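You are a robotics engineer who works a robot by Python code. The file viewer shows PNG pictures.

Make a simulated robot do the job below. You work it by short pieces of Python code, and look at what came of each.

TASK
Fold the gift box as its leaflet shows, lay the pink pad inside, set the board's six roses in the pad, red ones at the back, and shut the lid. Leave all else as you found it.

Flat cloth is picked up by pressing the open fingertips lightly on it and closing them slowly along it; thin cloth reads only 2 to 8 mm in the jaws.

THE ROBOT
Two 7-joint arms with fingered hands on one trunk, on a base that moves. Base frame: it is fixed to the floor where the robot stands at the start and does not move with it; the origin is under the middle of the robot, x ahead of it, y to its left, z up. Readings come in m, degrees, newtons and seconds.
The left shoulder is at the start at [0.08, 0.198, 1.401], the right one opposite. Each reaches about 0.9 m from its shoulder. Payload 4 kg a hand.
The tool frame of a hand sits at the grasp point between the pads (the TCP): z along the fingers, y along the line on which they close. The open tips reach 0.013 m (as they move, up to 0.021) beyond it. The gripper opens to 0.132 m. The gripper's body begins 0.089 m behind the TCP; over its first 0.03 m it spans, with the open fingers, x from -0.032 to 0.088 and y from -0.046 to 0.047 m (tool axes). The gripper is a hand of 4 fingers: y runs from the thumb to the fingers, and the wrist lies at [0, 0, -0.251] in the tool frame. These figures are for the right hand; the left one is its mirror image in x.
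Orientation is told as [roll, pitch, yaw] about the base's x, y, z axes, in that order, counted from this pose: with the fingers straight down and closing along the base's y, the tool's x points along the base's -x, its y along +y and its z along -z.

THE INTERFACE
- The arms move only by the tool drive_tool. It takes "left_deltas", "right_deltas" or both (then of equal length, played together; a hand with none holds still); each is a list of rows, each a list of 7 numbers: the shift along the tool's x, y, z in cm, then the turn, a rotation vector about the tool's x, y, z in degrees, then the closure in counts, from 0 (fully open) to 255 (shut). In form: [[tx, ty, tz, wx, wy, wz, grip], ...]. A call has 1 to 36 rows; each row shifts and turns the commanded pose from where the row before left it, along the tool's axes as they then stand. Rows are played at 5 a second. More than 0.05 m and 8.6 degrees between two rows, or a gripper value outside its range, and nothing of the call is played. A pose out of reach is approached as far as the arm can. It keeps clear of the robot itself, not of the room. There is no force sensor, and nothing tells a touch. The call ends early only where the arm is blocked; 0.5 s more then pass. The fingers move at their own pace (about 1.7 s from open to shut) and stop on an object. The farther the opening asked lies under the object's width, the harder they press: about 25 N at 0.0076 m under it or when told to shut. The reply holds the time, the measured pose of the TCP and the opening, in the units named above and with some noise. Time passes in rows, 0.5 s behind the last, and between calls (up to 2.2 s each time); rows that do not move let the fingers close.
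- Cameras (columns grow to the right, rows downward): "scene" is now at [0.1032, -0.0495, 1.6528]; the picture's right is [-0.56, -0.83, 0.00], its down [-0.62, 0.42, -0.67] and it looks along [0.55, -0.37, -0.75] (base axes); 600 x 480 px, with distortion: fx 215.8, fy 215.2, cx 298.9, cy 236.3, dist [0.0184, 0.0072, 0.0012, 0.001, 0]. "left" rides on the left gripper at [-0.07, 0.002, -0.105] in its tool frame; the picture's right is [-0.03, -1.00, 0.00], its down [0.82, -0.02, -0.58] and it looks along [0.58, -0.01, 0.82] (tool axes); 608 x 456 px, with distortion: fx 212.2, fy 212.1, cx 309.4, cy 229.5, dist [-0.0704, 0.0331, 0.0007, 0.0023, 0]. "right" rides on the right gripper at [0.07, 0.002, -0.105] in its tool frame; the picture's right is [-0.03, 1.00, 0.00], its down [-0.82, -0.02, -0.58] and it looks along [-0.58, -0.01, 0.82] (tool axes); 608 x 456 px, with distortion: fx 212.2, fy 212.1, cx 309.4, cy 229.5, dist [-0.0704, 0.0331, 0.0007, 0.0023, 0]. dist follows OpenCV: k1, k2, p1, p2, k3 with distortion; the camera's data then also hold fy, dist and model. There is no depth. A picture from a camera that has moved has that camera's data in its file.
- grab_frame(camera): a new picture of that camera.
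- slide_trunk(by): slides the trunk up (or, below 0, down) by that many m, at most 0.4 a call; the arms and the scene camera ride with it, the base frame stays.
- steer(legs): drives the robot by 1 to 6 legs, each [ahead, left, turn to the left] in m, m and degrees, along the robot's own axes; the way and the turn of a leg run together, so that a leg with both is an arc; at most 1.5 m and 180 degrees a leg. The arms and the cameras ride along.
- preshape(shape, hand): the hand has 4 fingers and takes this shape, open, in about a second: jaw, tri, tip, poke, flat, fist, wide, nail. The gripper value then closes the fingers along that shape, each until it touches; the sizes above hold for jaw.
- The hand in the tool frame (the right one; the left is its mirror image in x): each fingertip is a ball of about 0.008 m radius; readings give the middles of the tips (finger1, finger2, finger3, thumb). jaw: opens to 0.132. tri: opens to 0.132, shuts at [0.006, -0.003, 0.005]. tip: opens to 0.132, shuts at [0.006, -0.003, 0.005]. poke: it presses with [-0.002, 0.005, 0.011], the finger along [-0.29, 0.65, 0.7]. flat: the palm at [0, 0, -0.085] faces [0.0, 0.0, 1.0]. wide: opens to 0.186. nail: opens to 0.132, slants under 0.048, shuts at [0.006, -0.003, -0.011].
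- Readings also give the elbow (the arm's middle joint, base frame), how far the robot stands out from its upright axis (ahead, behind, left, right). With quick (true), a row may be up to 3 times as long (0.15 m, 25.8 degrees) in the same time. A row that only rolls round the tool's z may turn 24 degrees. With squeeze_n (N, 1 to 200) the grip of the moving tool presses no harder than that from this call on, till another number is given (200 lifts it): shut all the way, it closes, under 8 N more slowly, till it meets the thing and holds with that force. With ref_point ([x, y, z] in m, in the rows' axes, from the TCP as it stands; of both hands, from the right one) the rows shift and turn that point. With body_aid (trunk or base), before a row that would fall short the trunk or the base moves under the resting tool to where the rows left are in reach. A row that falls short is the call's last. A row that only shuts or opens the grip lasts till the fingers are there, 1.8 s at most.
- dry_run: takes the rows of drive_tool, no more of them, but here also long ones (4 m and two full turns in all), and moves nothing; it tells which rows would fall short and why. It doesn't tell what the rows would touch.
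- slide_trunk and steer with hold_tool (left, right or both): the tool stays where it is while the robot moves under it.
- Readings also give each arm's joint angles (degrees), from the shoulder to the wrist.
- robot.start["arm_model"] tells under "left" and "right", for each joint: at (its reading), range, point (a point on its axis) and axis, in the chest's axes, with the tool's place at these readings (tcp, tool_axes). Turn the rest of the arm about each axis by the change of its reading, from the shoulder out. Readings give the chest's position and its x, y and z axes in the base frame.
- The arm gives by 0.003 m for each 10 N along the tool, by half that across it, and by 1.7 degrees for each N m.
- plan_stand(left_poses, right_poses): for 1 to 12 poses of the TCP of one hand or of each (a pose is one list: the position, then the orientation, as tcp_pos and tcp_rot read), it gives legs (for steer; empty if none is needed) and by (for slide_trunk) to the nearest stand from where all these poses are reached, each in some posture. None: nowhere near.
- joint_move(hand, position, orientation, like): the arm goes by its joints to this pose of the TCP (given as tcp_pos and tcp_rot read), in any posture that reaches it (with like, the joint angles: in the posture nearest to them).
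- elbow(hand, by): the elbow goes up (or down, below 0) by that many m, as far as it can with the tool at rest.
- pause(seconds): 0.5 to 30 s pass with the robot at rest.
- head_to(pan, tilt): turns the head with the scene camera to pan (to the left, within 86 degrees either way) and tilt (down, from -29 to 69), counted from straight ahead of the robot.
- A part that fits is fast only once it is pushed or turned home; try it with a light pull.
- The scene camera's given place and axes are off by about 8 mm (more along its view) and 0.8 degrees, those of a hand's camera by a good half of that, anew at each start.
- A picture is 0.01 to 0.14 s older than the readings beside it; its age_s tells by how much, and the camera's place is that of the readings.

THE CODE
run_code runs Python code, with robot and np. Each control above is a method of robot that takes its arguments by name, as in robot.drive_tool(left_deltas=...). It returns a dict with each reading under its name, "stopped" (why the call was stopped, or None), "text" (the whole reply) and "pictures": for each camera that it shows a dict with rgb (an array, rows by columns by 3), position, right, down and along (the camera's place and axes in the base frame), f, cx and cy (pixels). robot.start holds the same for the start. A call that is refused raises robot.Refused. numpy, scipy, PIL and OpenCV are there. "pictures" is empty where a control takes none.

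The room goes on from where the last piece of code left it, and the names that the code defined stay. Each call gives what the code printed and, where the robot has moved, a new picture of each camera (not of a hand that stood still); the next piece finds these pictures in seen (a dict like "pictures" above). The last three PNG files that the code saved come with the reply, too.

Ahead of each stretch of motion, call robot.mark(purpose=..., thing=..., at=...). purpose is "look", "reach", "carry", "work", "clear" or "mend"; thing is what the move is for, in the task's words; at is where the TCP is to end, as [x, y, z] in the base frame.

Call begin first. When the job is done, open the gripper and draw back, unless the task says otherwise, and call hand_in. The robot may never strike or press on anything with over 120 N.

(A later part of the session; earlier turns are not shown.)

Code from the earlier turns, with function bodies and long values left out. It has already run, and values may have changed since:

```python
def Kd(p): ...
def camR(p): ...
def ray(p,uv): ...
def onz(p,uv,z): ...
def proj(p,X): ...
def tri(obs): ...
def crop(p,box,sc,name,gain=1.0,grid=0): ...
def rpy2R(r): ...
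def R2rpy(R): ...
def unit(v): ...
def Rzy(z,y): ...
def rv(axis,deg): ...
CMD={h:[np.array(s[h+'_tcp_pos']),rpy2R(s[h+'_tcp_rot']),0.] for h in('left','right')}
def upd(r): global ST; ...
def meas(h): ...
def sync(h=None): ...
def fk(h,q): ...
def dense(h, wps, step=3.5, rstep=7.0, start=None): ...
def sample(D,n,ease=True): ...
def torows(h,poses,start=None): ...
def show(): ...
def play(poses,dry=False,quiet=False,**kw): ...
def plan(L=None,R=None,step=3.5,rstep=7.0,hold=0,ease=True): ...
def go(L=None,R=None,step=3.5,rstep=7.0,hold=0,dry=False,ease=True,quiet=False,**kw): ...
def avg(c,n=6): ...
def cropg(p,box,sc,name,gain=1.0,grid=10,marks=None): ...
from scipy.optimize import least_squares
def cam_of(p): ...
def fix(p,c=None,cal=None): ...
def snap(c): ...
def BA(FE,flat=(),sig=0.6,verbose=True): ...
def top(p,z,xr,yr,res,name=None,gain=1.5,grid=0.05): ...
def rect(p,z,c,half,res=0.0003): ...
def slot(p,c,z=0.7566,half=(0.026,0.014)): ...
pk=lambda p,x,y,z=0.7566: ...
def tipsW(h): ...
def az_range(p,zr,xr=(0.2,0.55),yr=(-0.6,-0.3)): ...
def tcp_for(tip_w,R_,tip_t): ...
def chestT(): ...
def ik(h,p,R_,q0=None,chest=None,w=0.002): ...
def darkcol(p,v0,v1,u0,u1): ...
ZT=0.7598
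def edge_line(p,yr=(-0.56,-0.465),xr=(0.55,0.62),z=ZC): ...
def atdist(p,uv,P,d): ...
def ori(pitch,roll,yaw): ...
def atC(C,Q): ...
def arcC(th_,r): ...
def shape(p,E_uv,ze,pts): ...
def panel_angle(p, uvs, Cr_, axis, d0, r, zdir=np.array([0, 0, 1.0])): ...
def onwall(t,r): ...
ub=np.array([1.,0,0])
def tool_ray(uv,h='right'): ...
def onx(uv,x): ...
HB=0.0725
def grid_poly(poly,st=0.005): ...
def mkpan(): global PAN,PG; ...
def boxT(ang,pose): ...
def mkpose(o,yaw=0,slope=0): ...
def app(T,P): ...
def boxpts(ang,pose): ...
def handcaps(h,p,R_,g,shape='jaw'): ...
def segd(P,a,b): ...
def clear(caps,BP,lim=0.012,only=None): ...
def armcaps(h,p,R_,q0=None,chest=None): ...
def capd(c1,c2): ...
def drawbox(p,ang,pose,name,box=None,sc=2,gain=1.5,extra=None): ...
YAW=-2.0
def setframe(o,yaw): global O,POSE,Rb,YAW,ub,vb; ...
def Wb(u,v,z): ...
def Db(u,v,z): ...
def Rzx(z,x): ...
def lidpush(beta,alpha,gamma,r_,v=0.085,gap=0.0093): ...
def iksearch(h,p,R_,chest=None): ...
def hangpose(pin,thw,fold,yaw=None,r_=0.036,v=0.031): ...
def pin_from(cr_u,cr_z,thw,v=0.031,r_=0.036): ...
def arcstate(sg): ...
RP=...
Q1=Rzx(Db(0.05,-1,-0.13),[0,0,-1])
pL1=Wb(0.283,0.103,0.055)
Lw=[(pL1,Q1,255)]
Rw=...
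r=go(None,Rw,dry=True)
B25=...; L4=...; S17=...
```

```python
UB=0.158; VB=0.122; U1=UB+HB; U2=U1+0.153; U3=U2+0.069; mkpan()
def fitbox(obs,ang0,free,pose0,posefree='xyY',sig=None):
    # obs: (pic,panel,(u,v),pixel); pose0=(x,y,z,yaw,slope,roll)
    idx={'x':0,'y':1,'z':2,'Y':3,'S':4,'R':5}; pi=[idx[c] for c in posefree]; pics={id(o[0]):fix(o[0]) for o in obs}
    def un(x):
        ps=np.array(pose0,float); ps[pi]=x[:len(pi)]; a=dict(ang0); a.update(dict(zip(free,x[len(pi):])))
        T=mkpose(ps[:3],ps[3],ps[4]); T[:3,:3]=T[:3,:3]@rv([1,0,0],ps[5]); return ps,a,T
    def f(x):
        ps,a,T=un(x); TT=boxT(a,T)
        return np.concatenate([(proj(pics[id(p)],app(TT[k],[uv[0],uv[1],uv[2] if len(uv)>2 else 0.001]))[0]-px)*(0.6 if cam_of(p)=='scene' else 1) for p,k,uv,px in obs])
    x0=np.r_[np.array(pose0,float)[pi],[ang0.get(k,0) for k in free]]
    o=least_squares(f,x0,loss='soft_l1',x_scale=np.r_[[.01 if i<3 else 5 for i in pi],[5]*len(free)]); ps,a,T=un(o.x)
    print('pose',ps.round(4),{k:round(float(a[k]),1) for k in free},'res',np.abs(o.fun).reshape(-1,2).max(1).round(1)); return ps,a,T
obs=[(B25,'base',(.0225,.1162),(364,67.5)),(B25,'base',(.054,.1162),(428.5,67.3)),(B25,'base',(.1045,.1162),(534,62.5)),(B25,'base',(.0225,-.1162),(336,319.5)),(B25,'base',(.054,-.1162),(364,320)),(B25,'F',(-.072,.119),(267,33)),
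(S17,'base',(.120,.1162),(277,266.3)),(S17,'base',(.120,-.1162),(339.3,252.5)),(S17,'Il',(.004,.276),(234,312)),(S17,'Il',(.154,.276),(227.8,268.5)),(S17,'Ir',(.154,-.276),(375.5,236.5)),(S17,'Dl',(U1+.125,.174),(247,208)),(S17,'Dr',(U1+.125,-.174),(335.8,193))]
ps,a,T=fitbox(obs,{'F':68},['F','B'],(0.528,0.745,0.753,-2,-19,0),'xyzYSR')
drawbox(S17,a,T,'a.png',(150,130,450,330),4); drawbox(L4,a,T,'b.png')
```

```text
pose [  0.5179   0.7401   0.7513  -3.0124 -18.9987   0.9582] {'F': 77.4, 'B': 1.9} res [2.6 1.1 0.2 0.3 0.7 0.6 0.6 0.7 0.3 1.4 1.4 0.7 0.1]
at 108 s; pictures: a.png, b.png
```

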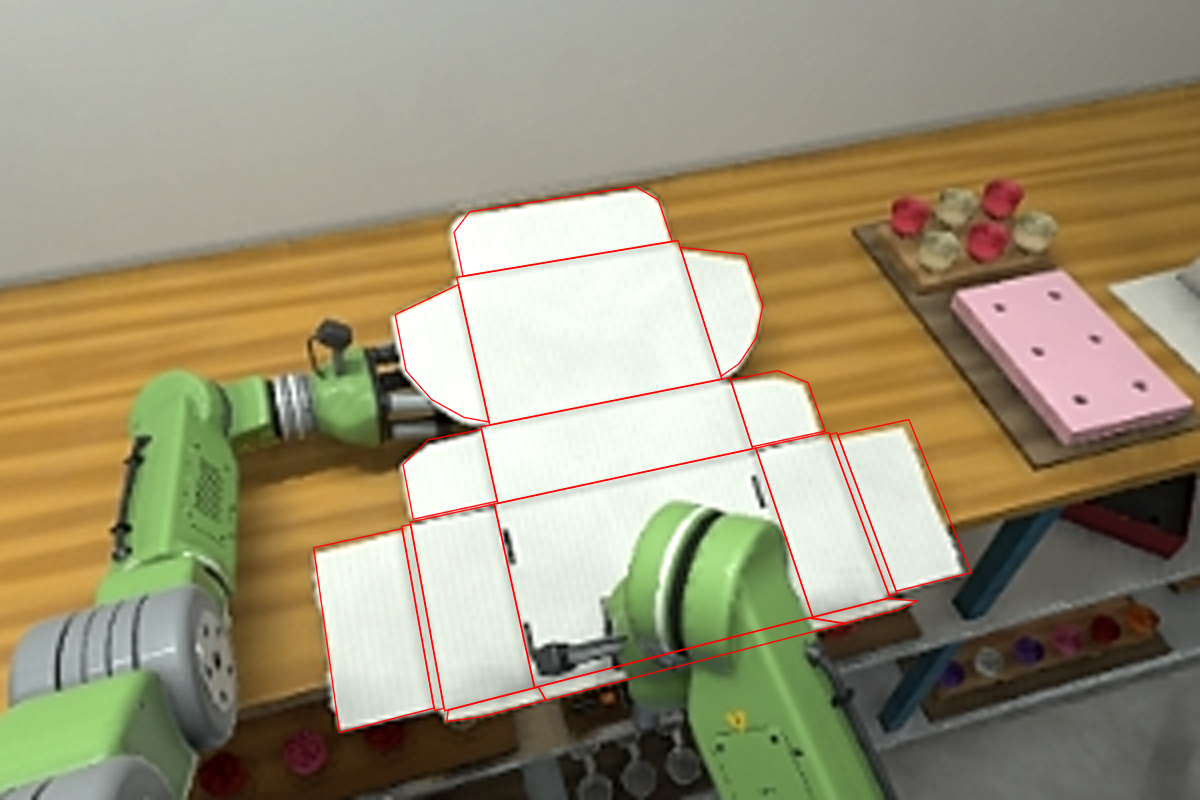

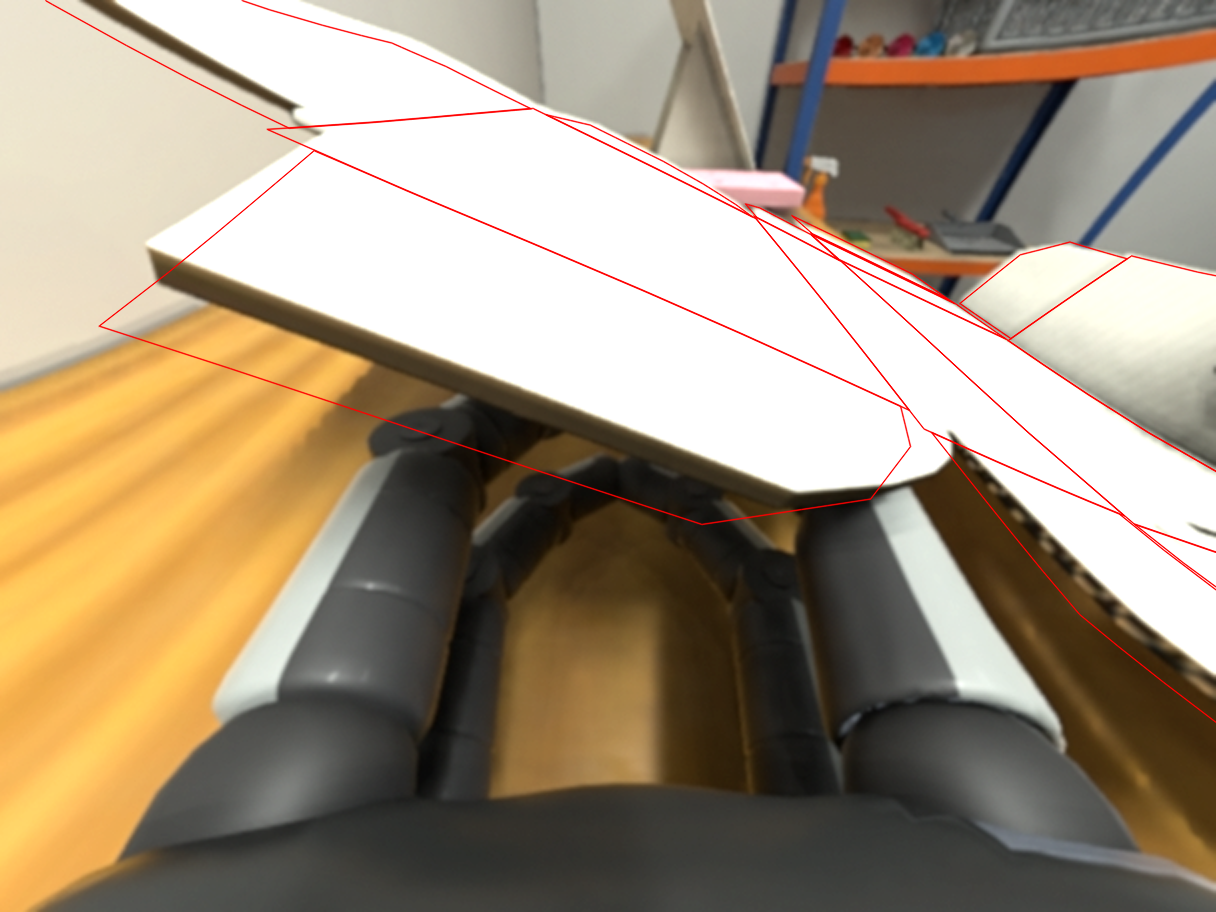

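```python
pc=CMD['right'][0].copy(); Qr=CMD['right'][1]
setframe([0.523,0.740,ZT+0.0013],-2.7)
pL2=Wb(0.283,0.092,0.055)
go([(pL2,Q1,255)],[(pc+[0.007,0,-0.003],Qr,255)],step=0.8,quiet=True)
robot.mark(purpose='work',thing='gift box back wall',at=list(map(float,Wb(0.105,-0.01,0.012))))
pc=CMD['right'][0].copy()
Qp=ori(28,0,0); tipc=np.array([0,-0.008,0.005])
press=tcp_for(Wb(0.105,-0.01,0.0093),Qp,tipc)
Rw=[(pc,Qr,30),(pc-Qr[:,2]*0.03+[0.005,0,0],Qr,20),(pc-Qr[:,2]*0.06+[0.02,0,0],ori(18,0,0),40),(press+[-0.02,0,0.065],ori(25,0,0),220),(press+[0,0,0.03],Qp,255),(press+[0,0,-0.006],Qp,255,0.9)]
r=go(None,Rw,dry=True)
if 'every row' in r['text']:
    go(None,Rw[:1],ease=False,quiet=True,hold=1); go(None,Rw[1:],step=2.5)
    L5=avg('left'); S18=avg('scene'); B26=avg('right')
    drawbox(S18,{'F':45,'B':45},POSE,'a.png',(150,130,450,330),4); drawbox(B26,{'F':45,'B':45},POSE,'b.png'); drawbox(L5,{'F':45,'B':45},POSE,'c.png')
```

```text
every row is in reach
right fingertips at the last pose, as now bent (base frame): [[0.636, 0.741, 0.774], [0.634, 0.705, 0.774], [0.623, 0.706, 0.766], [0.626, 0.743, 0.766]]
left [0.8096 0.8181 0.8156] [  1.9 -82.9 -91.1] open 0.0 err mm [-0.4 -0.5 -0.5] deg 0.4 q [15.6, 37.6, 6.1, 34.7, 115.7, -102.7, 20.6]
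right [0.632  0.723  0.7792] [ 27.6   0.3 -92.5] open 0.0111 err mm [-0.1 -1.8  6.6] deg 0.5 q [-19.8, -10.3, 41.2, 88.6, 141.8, 112.2, 146.8]
t 118.1 base [0.1333, 0.9281, -18.4] chest [0.1307, 0.9306, 1.1739]
at 118 s; pictures: scene, right, left, a.png, b.png, c.png
```

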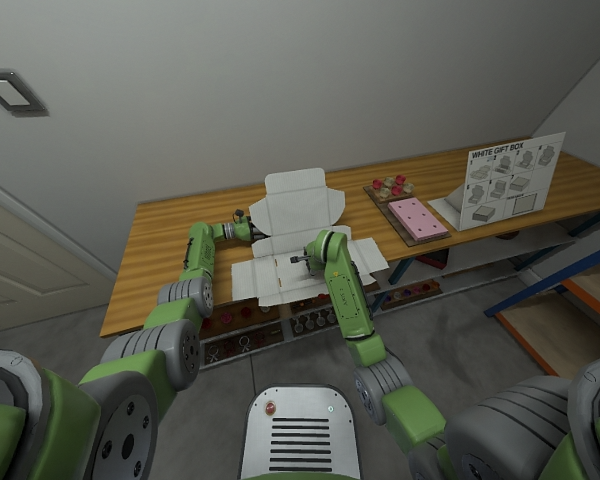

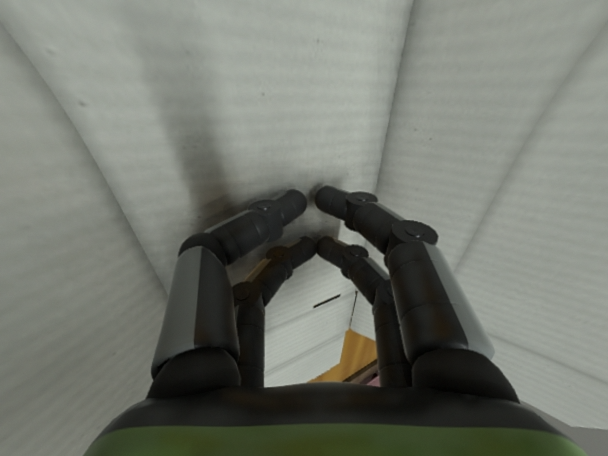

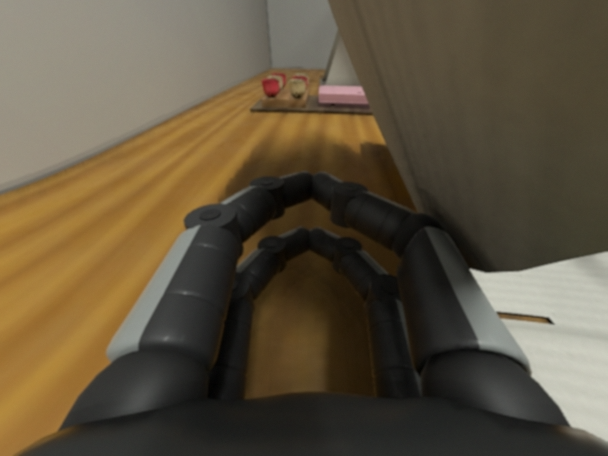

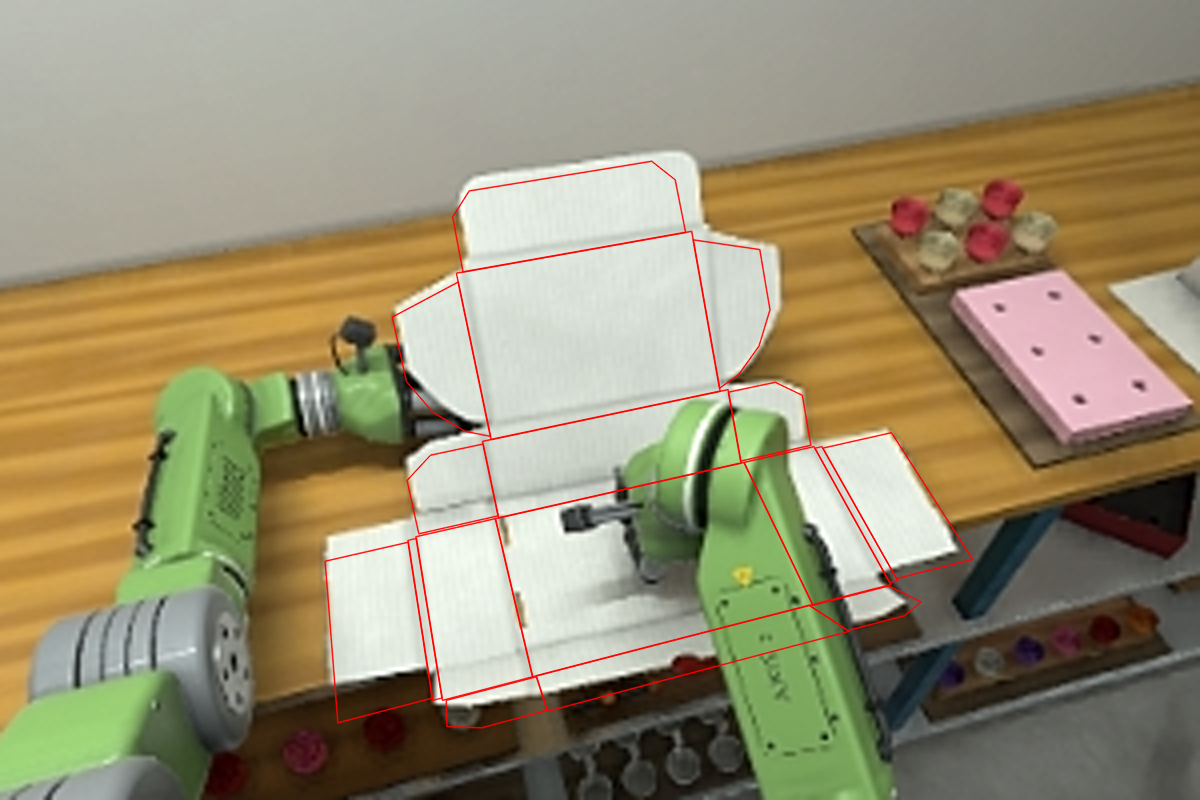

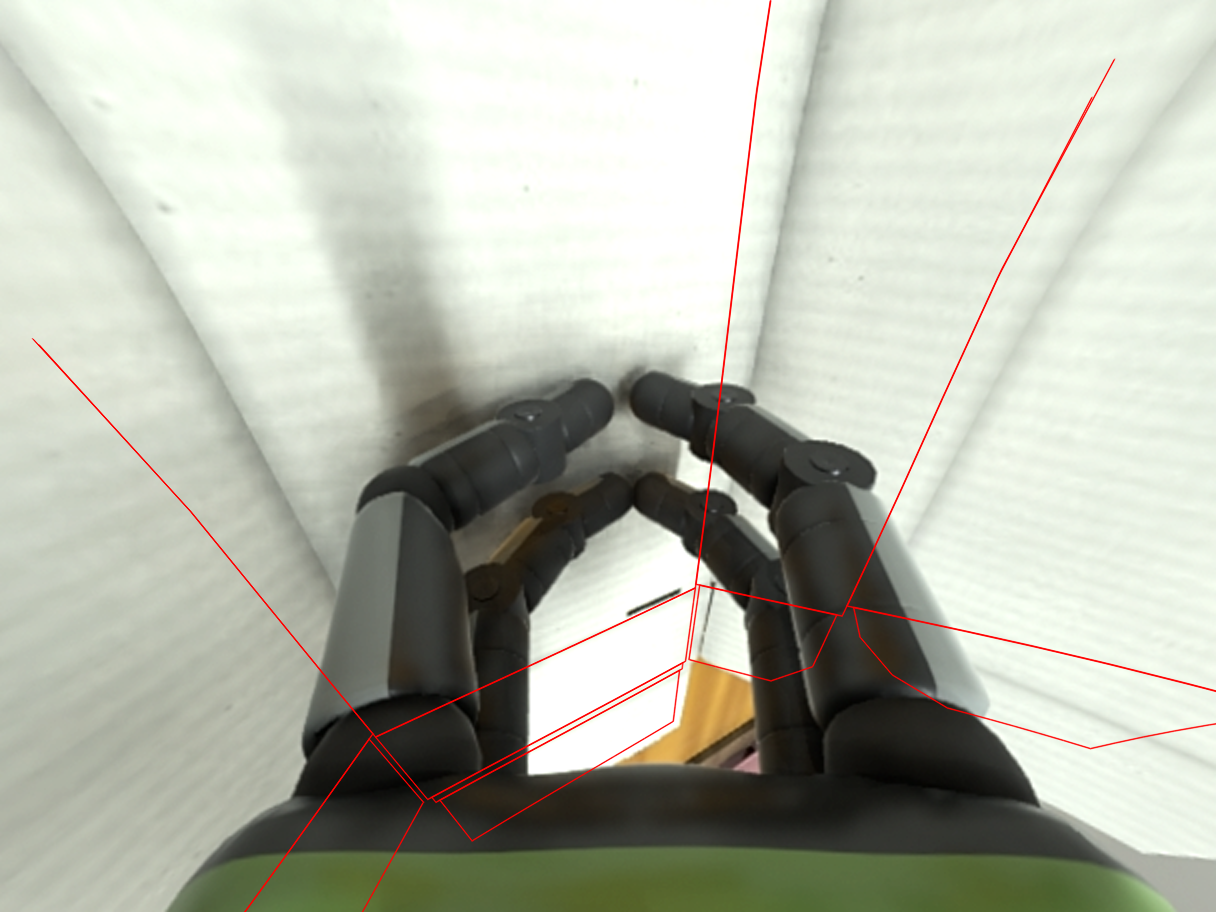

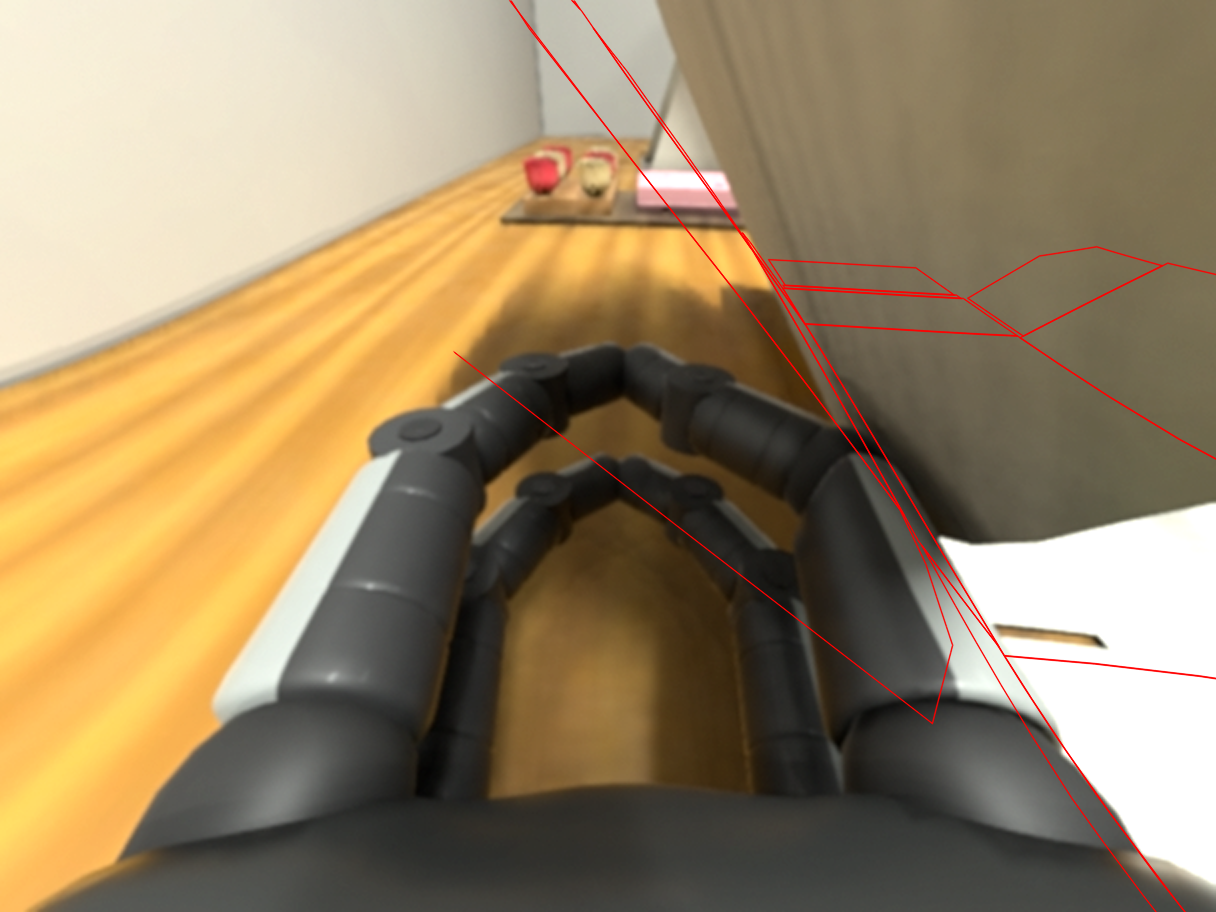

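```python
def cp(pts,off,sc): return [(off[0]+x/sc-.5,off[1]+y/sc-.5) for x,y in pts]
px=cp([(327,537),(333,682),(890,431),(957,551),(504,531),(521,606),(394,306),(778,246),(463,257),(706,216),(908,607)],(150,130),4)
loc=[('Il',(.154,.276)),('Il',(.004,.276)),('Ir',(.154,-.276)),('Ir',(.004,-.276)),('base',(.120,.1162)),('base',(.038,.1162)),('Dl',(U1+.125,.174)),('Dr',(U1+.125,-.174)),('L',(U2,.111)),('L',(U2,-.111)),('EFr',(-.052,-.192))]
obs=[(S18,k,uv,p_) for (k,uv),p_ in zip(loc,px)]+[(B26,'base',(.1045,-.1162),(314,306.5)),(B26,'base',(.136,-.1162),(340,296)),(B26,'base',(UB,-.121),(356,292))]
ps,a,T=fitbox(obs,{'F':45,'B':55},['F','B','L'],(0.54,0.74,ZT+.0013,-3,0,0),'xyY')
drawbox(S18,a,T,'a.png',(150,130,450,330),4); drawbox(B26,a,T,'b.png'); drawbox(L5,a,T,'c.png')
```

```text
pose [ 0.5408  0.7425  0.7611 -5.2402  0.      0.    ] {'F': 30.4, 'B': 68.7, 'L': -22.7} res [0.8 0.8 0.6 1.3 0.4 0.4 0.8 0.4 0.3 0.9 0.3 0.8 0.5 1. ]
at 118 s; pictures: a.png, b.png, c.png
```

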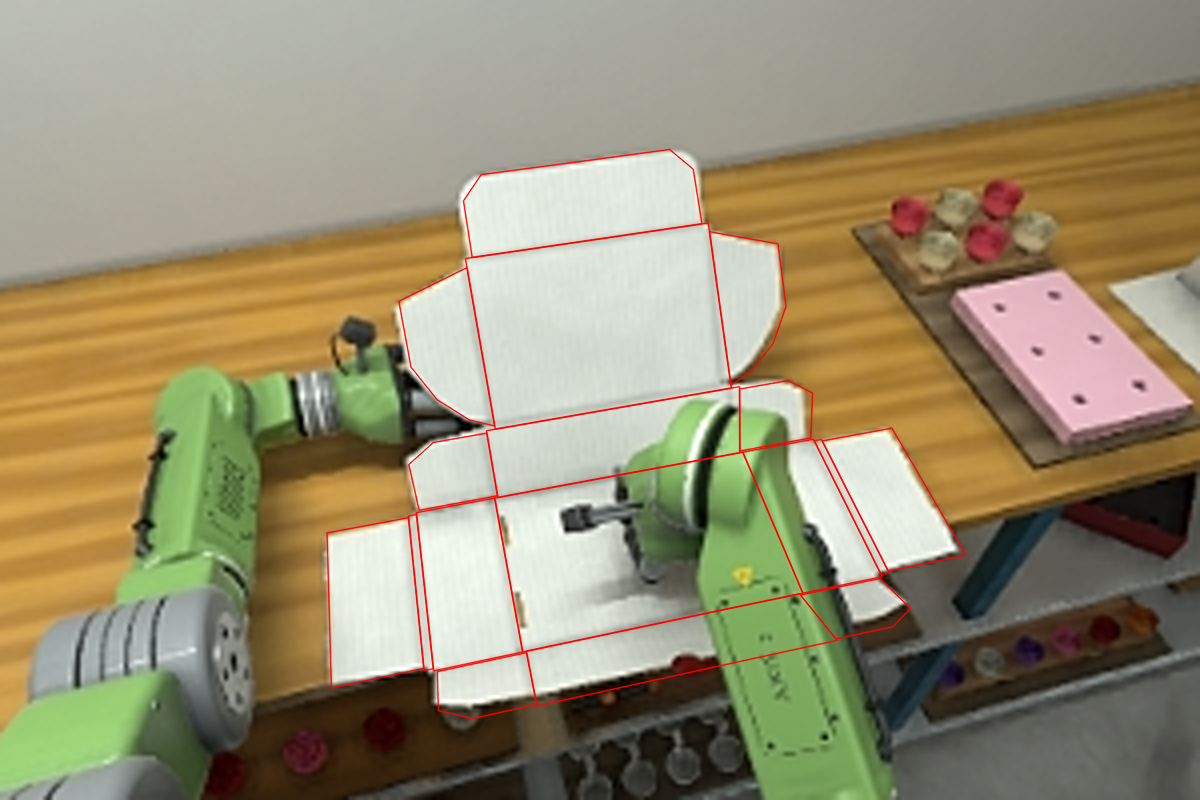

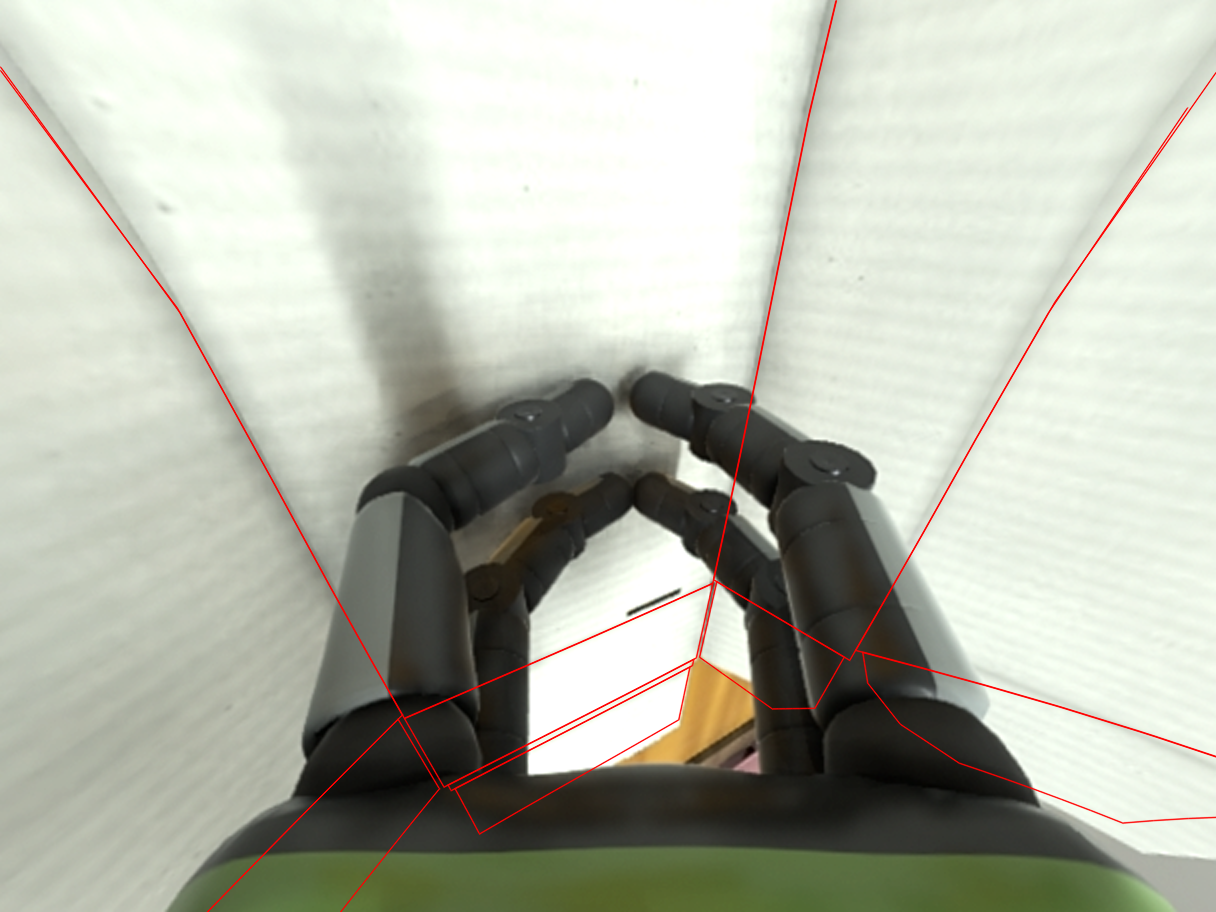

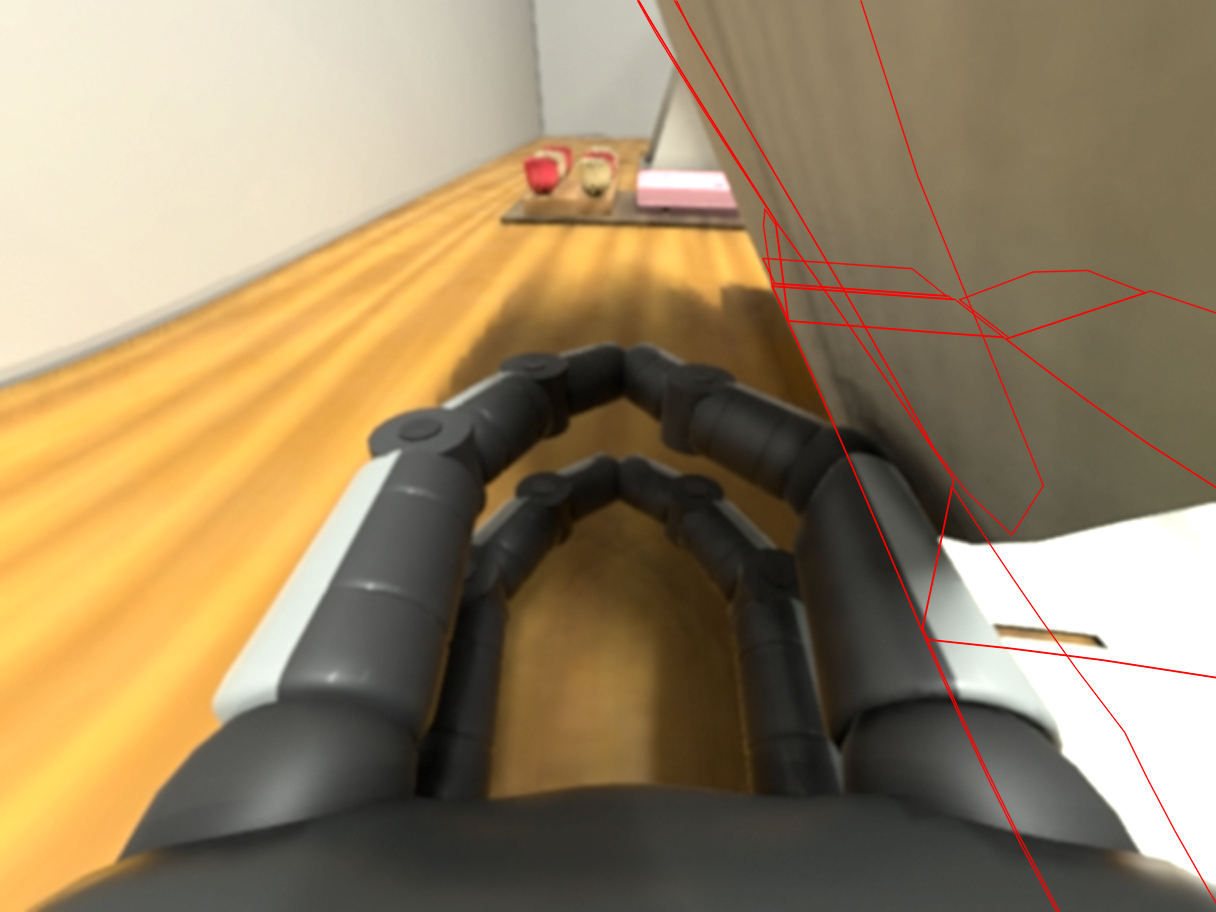

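```python
setframe([0.5408,0.7425,ZT+0.0013],-5.2)
def implied(h,p_,Q,g,ang,key,rng,only,shape='jaw'):
    hc=handcaps(h,p_,Q,g,shape); last=None
    for t in rng:
        c=clear(hc,{k:v for k,v in boxpts({**ang,key:t},POSE).items() if k in only},0.0,only)
        if c: return t,c
    return None
LP=[(70,10,0,.115),(82,17,4,.12),(95,21,8,.12),(112,23,12,.115)]
Lw=[(*lidpush(*a),255) for a in LP]
ps_=plan(Lw,None,step=2.5,rstep=7)['left']; q=None
rc=handcaps('right',*CMD['right'])
for p_,Q,g in ps_:
    q,e,ea,ac=armcaps('left',p_,Q,q); print(q.round(0),round(e,1),implied('left',p_,Q,255,{'F':30},'B',range(130,40,-2),['B','L','Dl','EBl']))
print(clear(rc,boxpts({'F':30,'B':112},POSE),0.03))
r=go(Lw,None,step=2.5,dry=True)
```

```text
[  16.   39.    5.   33.  117. -103.   17.] 0.0 (60, {'Dl': (-1.1, '-t1')})
[  16.   40.    3.   33.  119. -105.   10.] 0.0 (62, {'Dl': (-0.7, '-t1')})
[  16.   42.    2.   32.  121. -106.    3.] 0.0 (64, {'Dl': (-0.2, '-t1')})
[  15.   43.    0.   31.  123. -108.   -3.] 0.0 (64, {'Dl': (-2.2, '-t1')})
[  15.   46.   -2.   29.  125. -110.  -10.] 0.0 (66, {'Dl': (-0.6, '-t1')})
[  15.   49.   -4.   27.  127. -113.  -17.] 0.0 (66, {'Dl': (-1.0, '-t1')})
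[  15.   53.   -8.   23.  128. -115.  -25.] 0.0 (66, {'Dl': (-0.6, '-t1')})
[  15.   59.  -12.   19.  129. -117.  -33.] 0.7 (66, {'EBl': (-0.3, '-t1'), 'Dl': (-0.3, '-t2')})
[  15.   59.  -12.   19.  130. -119.  -39.] 1.8 (66, {'L': (-0.5, '-t2'), 'EBl': (-0.5, '-t1'), 'Dl': (-0.7, '-t2')})
[  14.   59.  -12.   19.  131. -121.  -44.] 2.8 (66, {'L': (-2.5, '-t2'), 'EBl': (-0.1, '-t1'), 'Dl': (-1.9, '-t2')})
[  14.   60.  -12.   19.  132. -123.  -49.] 3.6 (68, {'L': (-2.1, '-t3')})
[  14.   60.  -12.   19.  134. -126.  -52.] 4.6 (72, {'L': (-3.0, '-f3')})
[  14.   60.  -12.   19.  137. -131.  -55.] 5.5 (78, {'L': (-1.9, '-f3')})
[  13.   61.  -12.   19.  139. -135.  -57.] 5.5 (84, {'L': (-1.0, '-f3')})
[  13.   61.  -12.   19.  142. -140.  -61.] 4.0 (90, {'L': (-1.0, '-t3')})
[  12.   61.  -12.   19.  144. -144.  -64.] 1.9 (96, {'L': (-0.8, '-t3')})
[  12.   54.   -9.   28.  147. -148.  -62.] 0.0 (102, {'L': (-1.4, '-t3')})
[  12.   48.   -5.   37.  150. -150.  -61.] 0.0 (108, {'L': (-2.2, '-t3')})
[  11.   46.   -4.   40.  151. -151.  -61.] 0.0 (110, {'L': (-3.7, '-f3')})
{'base': (-5.7, '-t3'), 'B': (9.7, '-f1'), 'L': (8.8, '-f1'), 'T': (19.6, 'wrist'), 'bench': (-3.4, '+t3')}
left hand would fall short: row 10, 13 (row 10: the arm is stretched; short by 0.002 m and 3.0 degrees; another posture of the arm reaches the last pose; with body_aid the robot looks for a place from which the rows are in reach)
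left fingertips at the last pose, as now bent (base frame): [[0.669, 0.817, 0.873], [0.697, 0.8, 0.889], [0.701, 0.798, 0.88], [0.673, 0.815, 0.865]]
at 118 s; pictures: scene
```

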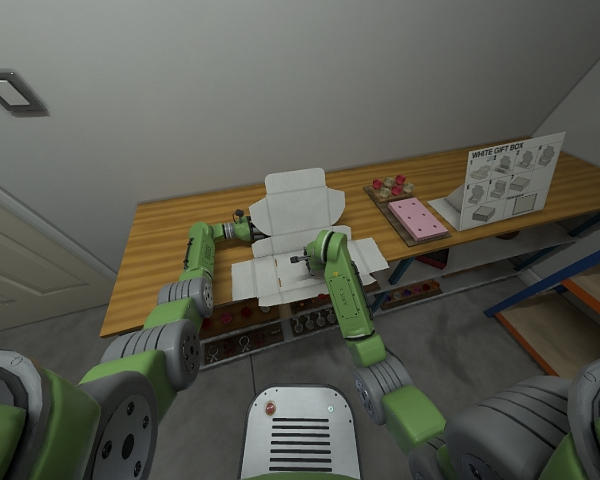

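```python
LP=[(70,8,-10,.115),(82,14,-14,.12),(95,19,-10,.12),(112,22,0,.115)]
Lw=[(*lidpush(*a),255) for a in LP]
r=go(Lw,None,step=2.5,dry=True)
if 'every row' in r['text']:
    go(Lw,None,step=2.5)
    L6=avg('left'); S19=avg('scene'); B27=avg('right'); a={'F':30,'B':112}
    drawbox(S19,a,POSE,'a.png',(150,130,450,330),4); drawbox(B27,a,POSE,'b.png'); drawbox(L6,a,POSE,'c.png')
```

```text
every row is in reach
left fingertips at the last pose, as now bent (base frame): [[0.669, 0.816, 0.873], [0.698, 0.8, 0.887], [0.702, 0.799, 0.878], [0.673, 0.816, 0.865]]
left [0.6872 0.8118 0.8761] [ 81.2  20.5 151.4] open 0.0 err mm [-1.3 -0.5 -2.1] deg 0.3 q [12.2, 30.8, 8.7, 55.5, 138.4, -142.0, -52.9]
right [0.6324 0.7235 0.7772] [ 28.1  -0.1 -92.7] open 0.0003 err mm [ 0.3 -1.3  4.6] deg 0.1 q [-20.0, -10.6, 40.6, 89.0, 142.0, 110.8, 147.7]
t 122.1 base [0.1332, 0.9281, -18.4] chest [0.1331, 0.9318, 1.174]
at 122 s; pictures: scene, right, left, a.png, b.png, c.png
```

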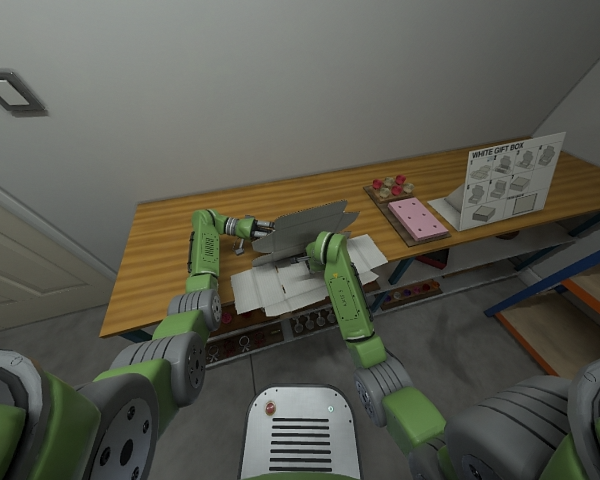

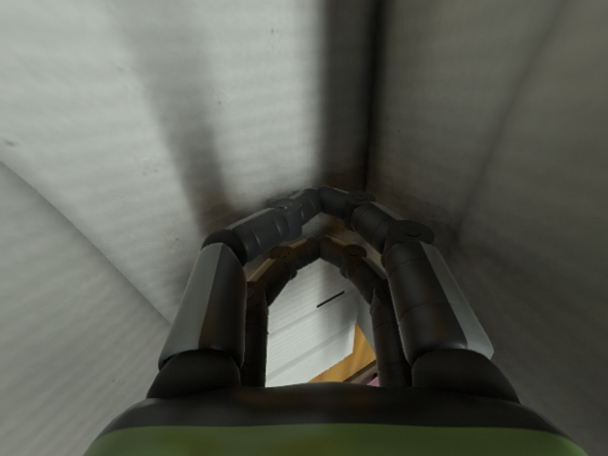

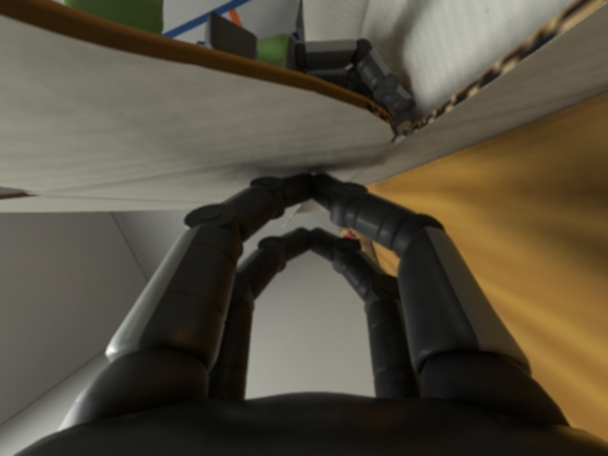

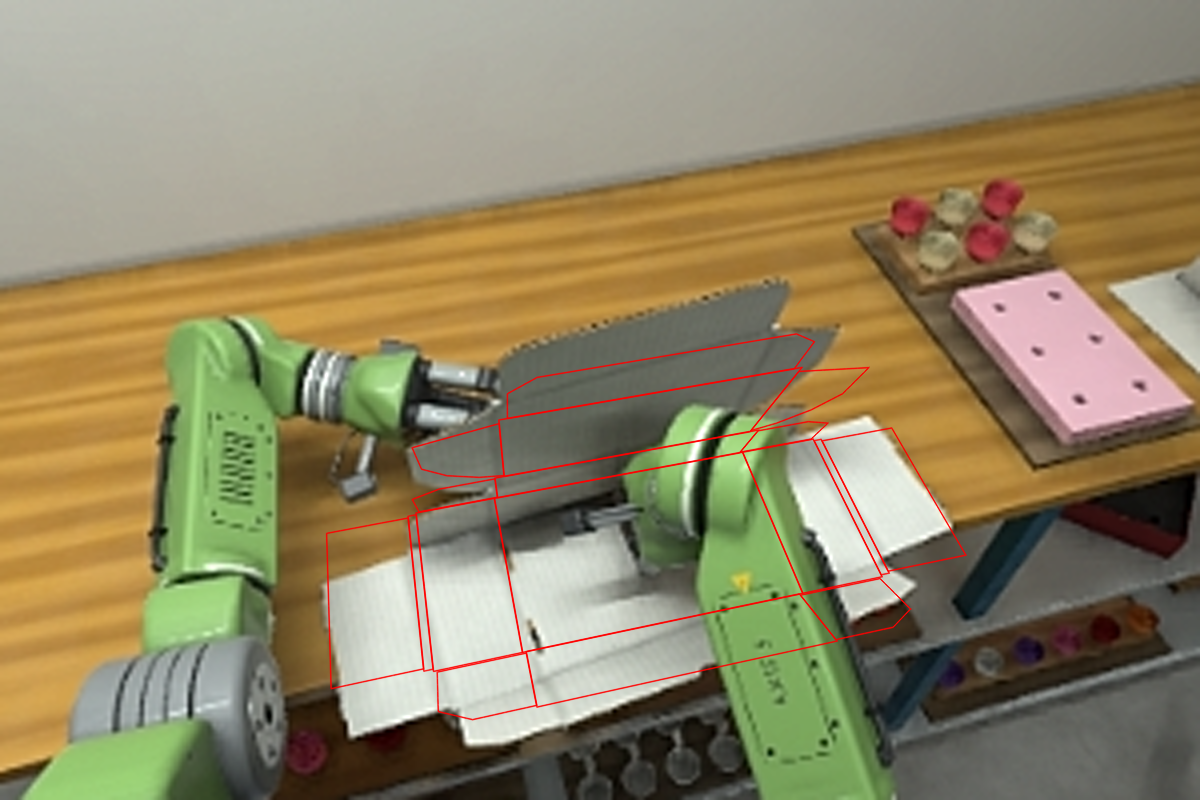

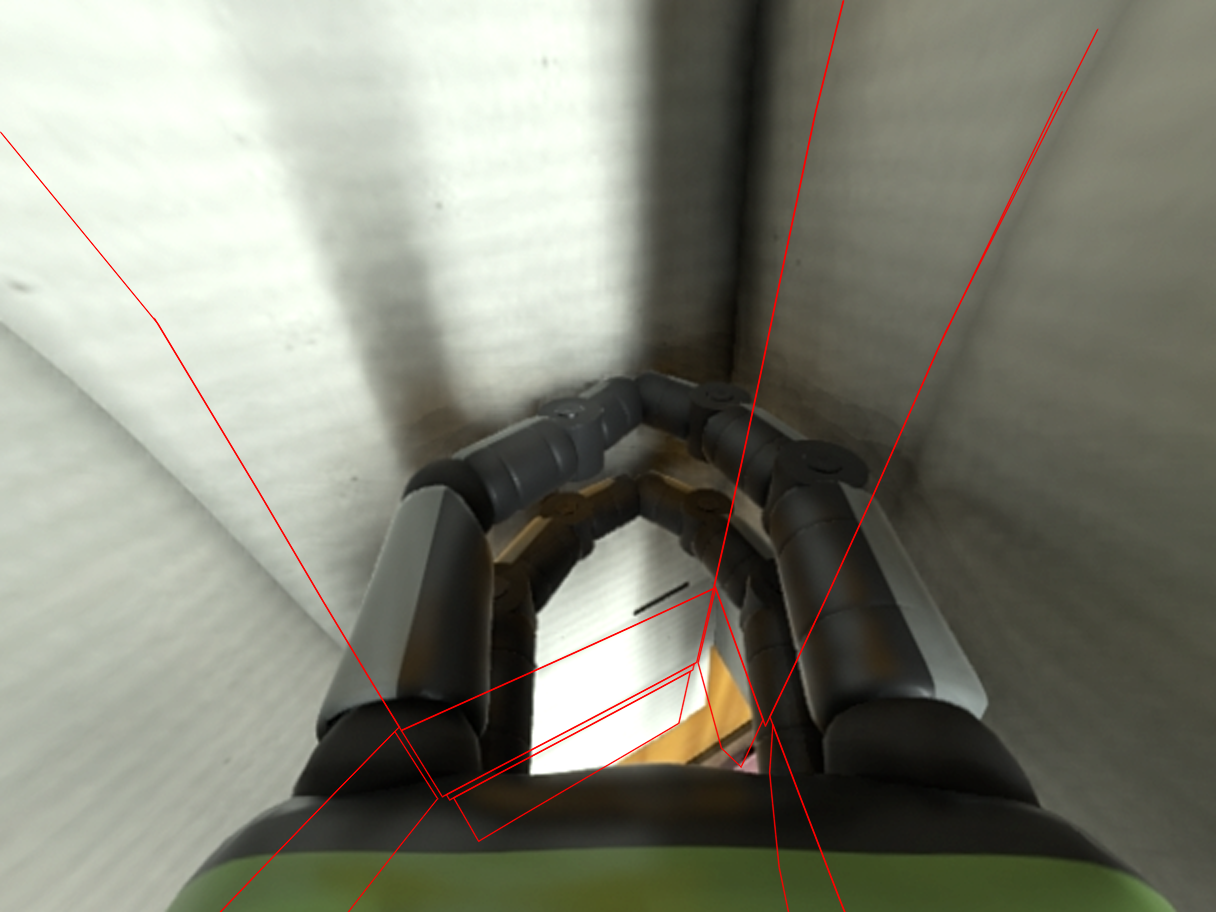

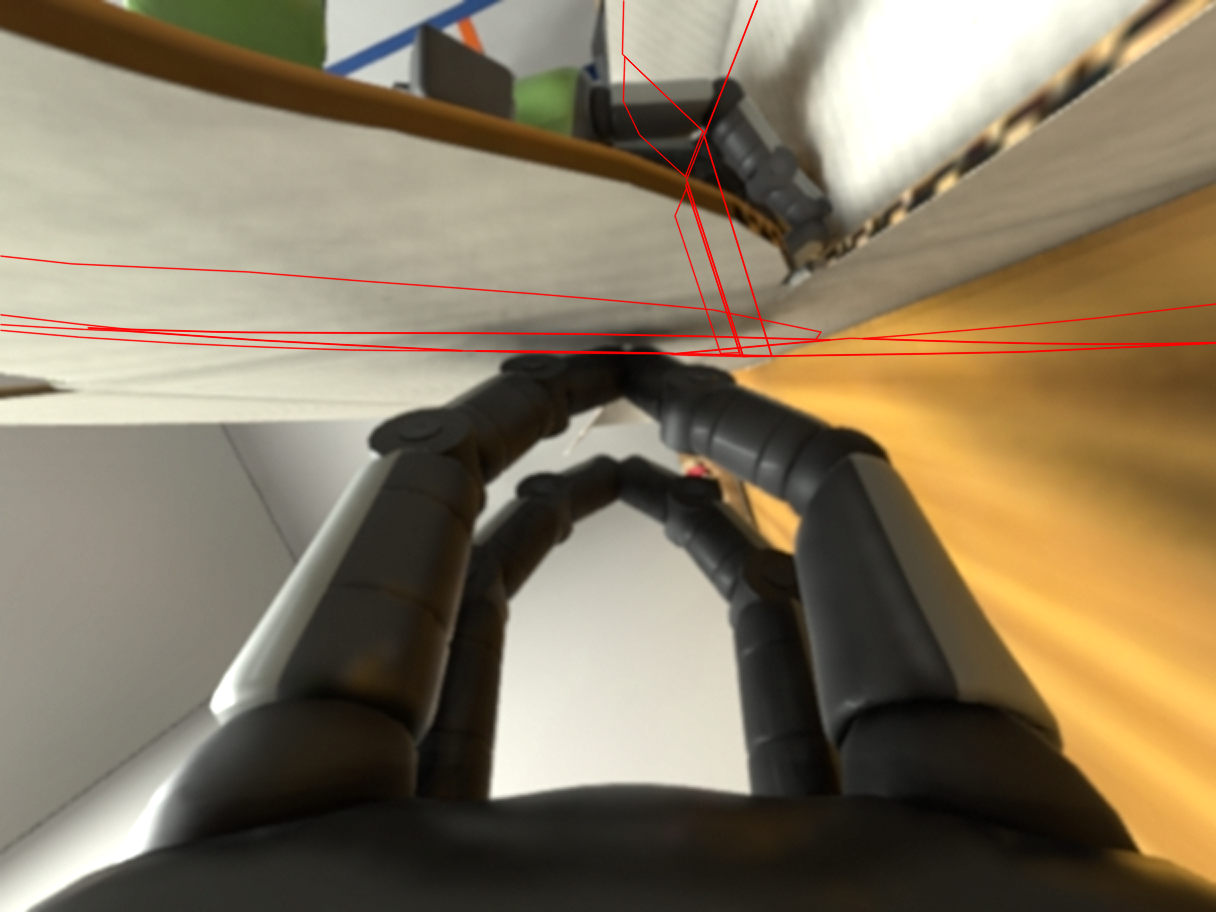

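```python
px=cp([(324,585),(349,737),(868,417),(951,524),(535,635),(466,743),(914,586),(838,326),(775,325),(788,284),(503,362)],(150,130),4)
loc=[('Il',(.154,.276)),('Il',(.004,.276)),('Ir',(.154,-.276)),('Ir',(.004,-.276)),('base',(.038,.1162)),('EFl',(-.052,.192)),('EFr',(-.052,-.192)),('Dr',(U1+.125,-.174)),('L',(U2,-.111)),('T',(U3-.008,-.1)),('T',(U3-.008,.1))]
obs=[(S19,k,uv,p_) for (k,uv),p_ in zip(loc,px)]+[(B27,'base',(.1045,-.1162),(317.5,306.5)),(B27,'base',(.136,-.1162),(344,291.5)),(L6,'B',(U1,.115),(396,140))]
ps,a,T=fitbox(obs,{'F':30,'B':100},['F','B','L'],(0.53,0.73,ZT+.0013,3,0,0),'xyY')
drawbox(S19,a,T,'a.png',(150,130,450,330),4); drawbox(B27,a,T,'b.png'); drawbox(L6,a,T,'c.png')
```

```text
pose [0.5289 0.7318 0.7611 2.6311 0.     0.    ] {'F': 36.0, 'B': 98.1, 'L': 7.6} res [ 0.7  1.   1.   1.3  0.1  0.4  0.8  0.8  1.   0.8  0.9  0.4  0.7 13.1]
at 122 s; pictures: a.png, b.png, c.png
```

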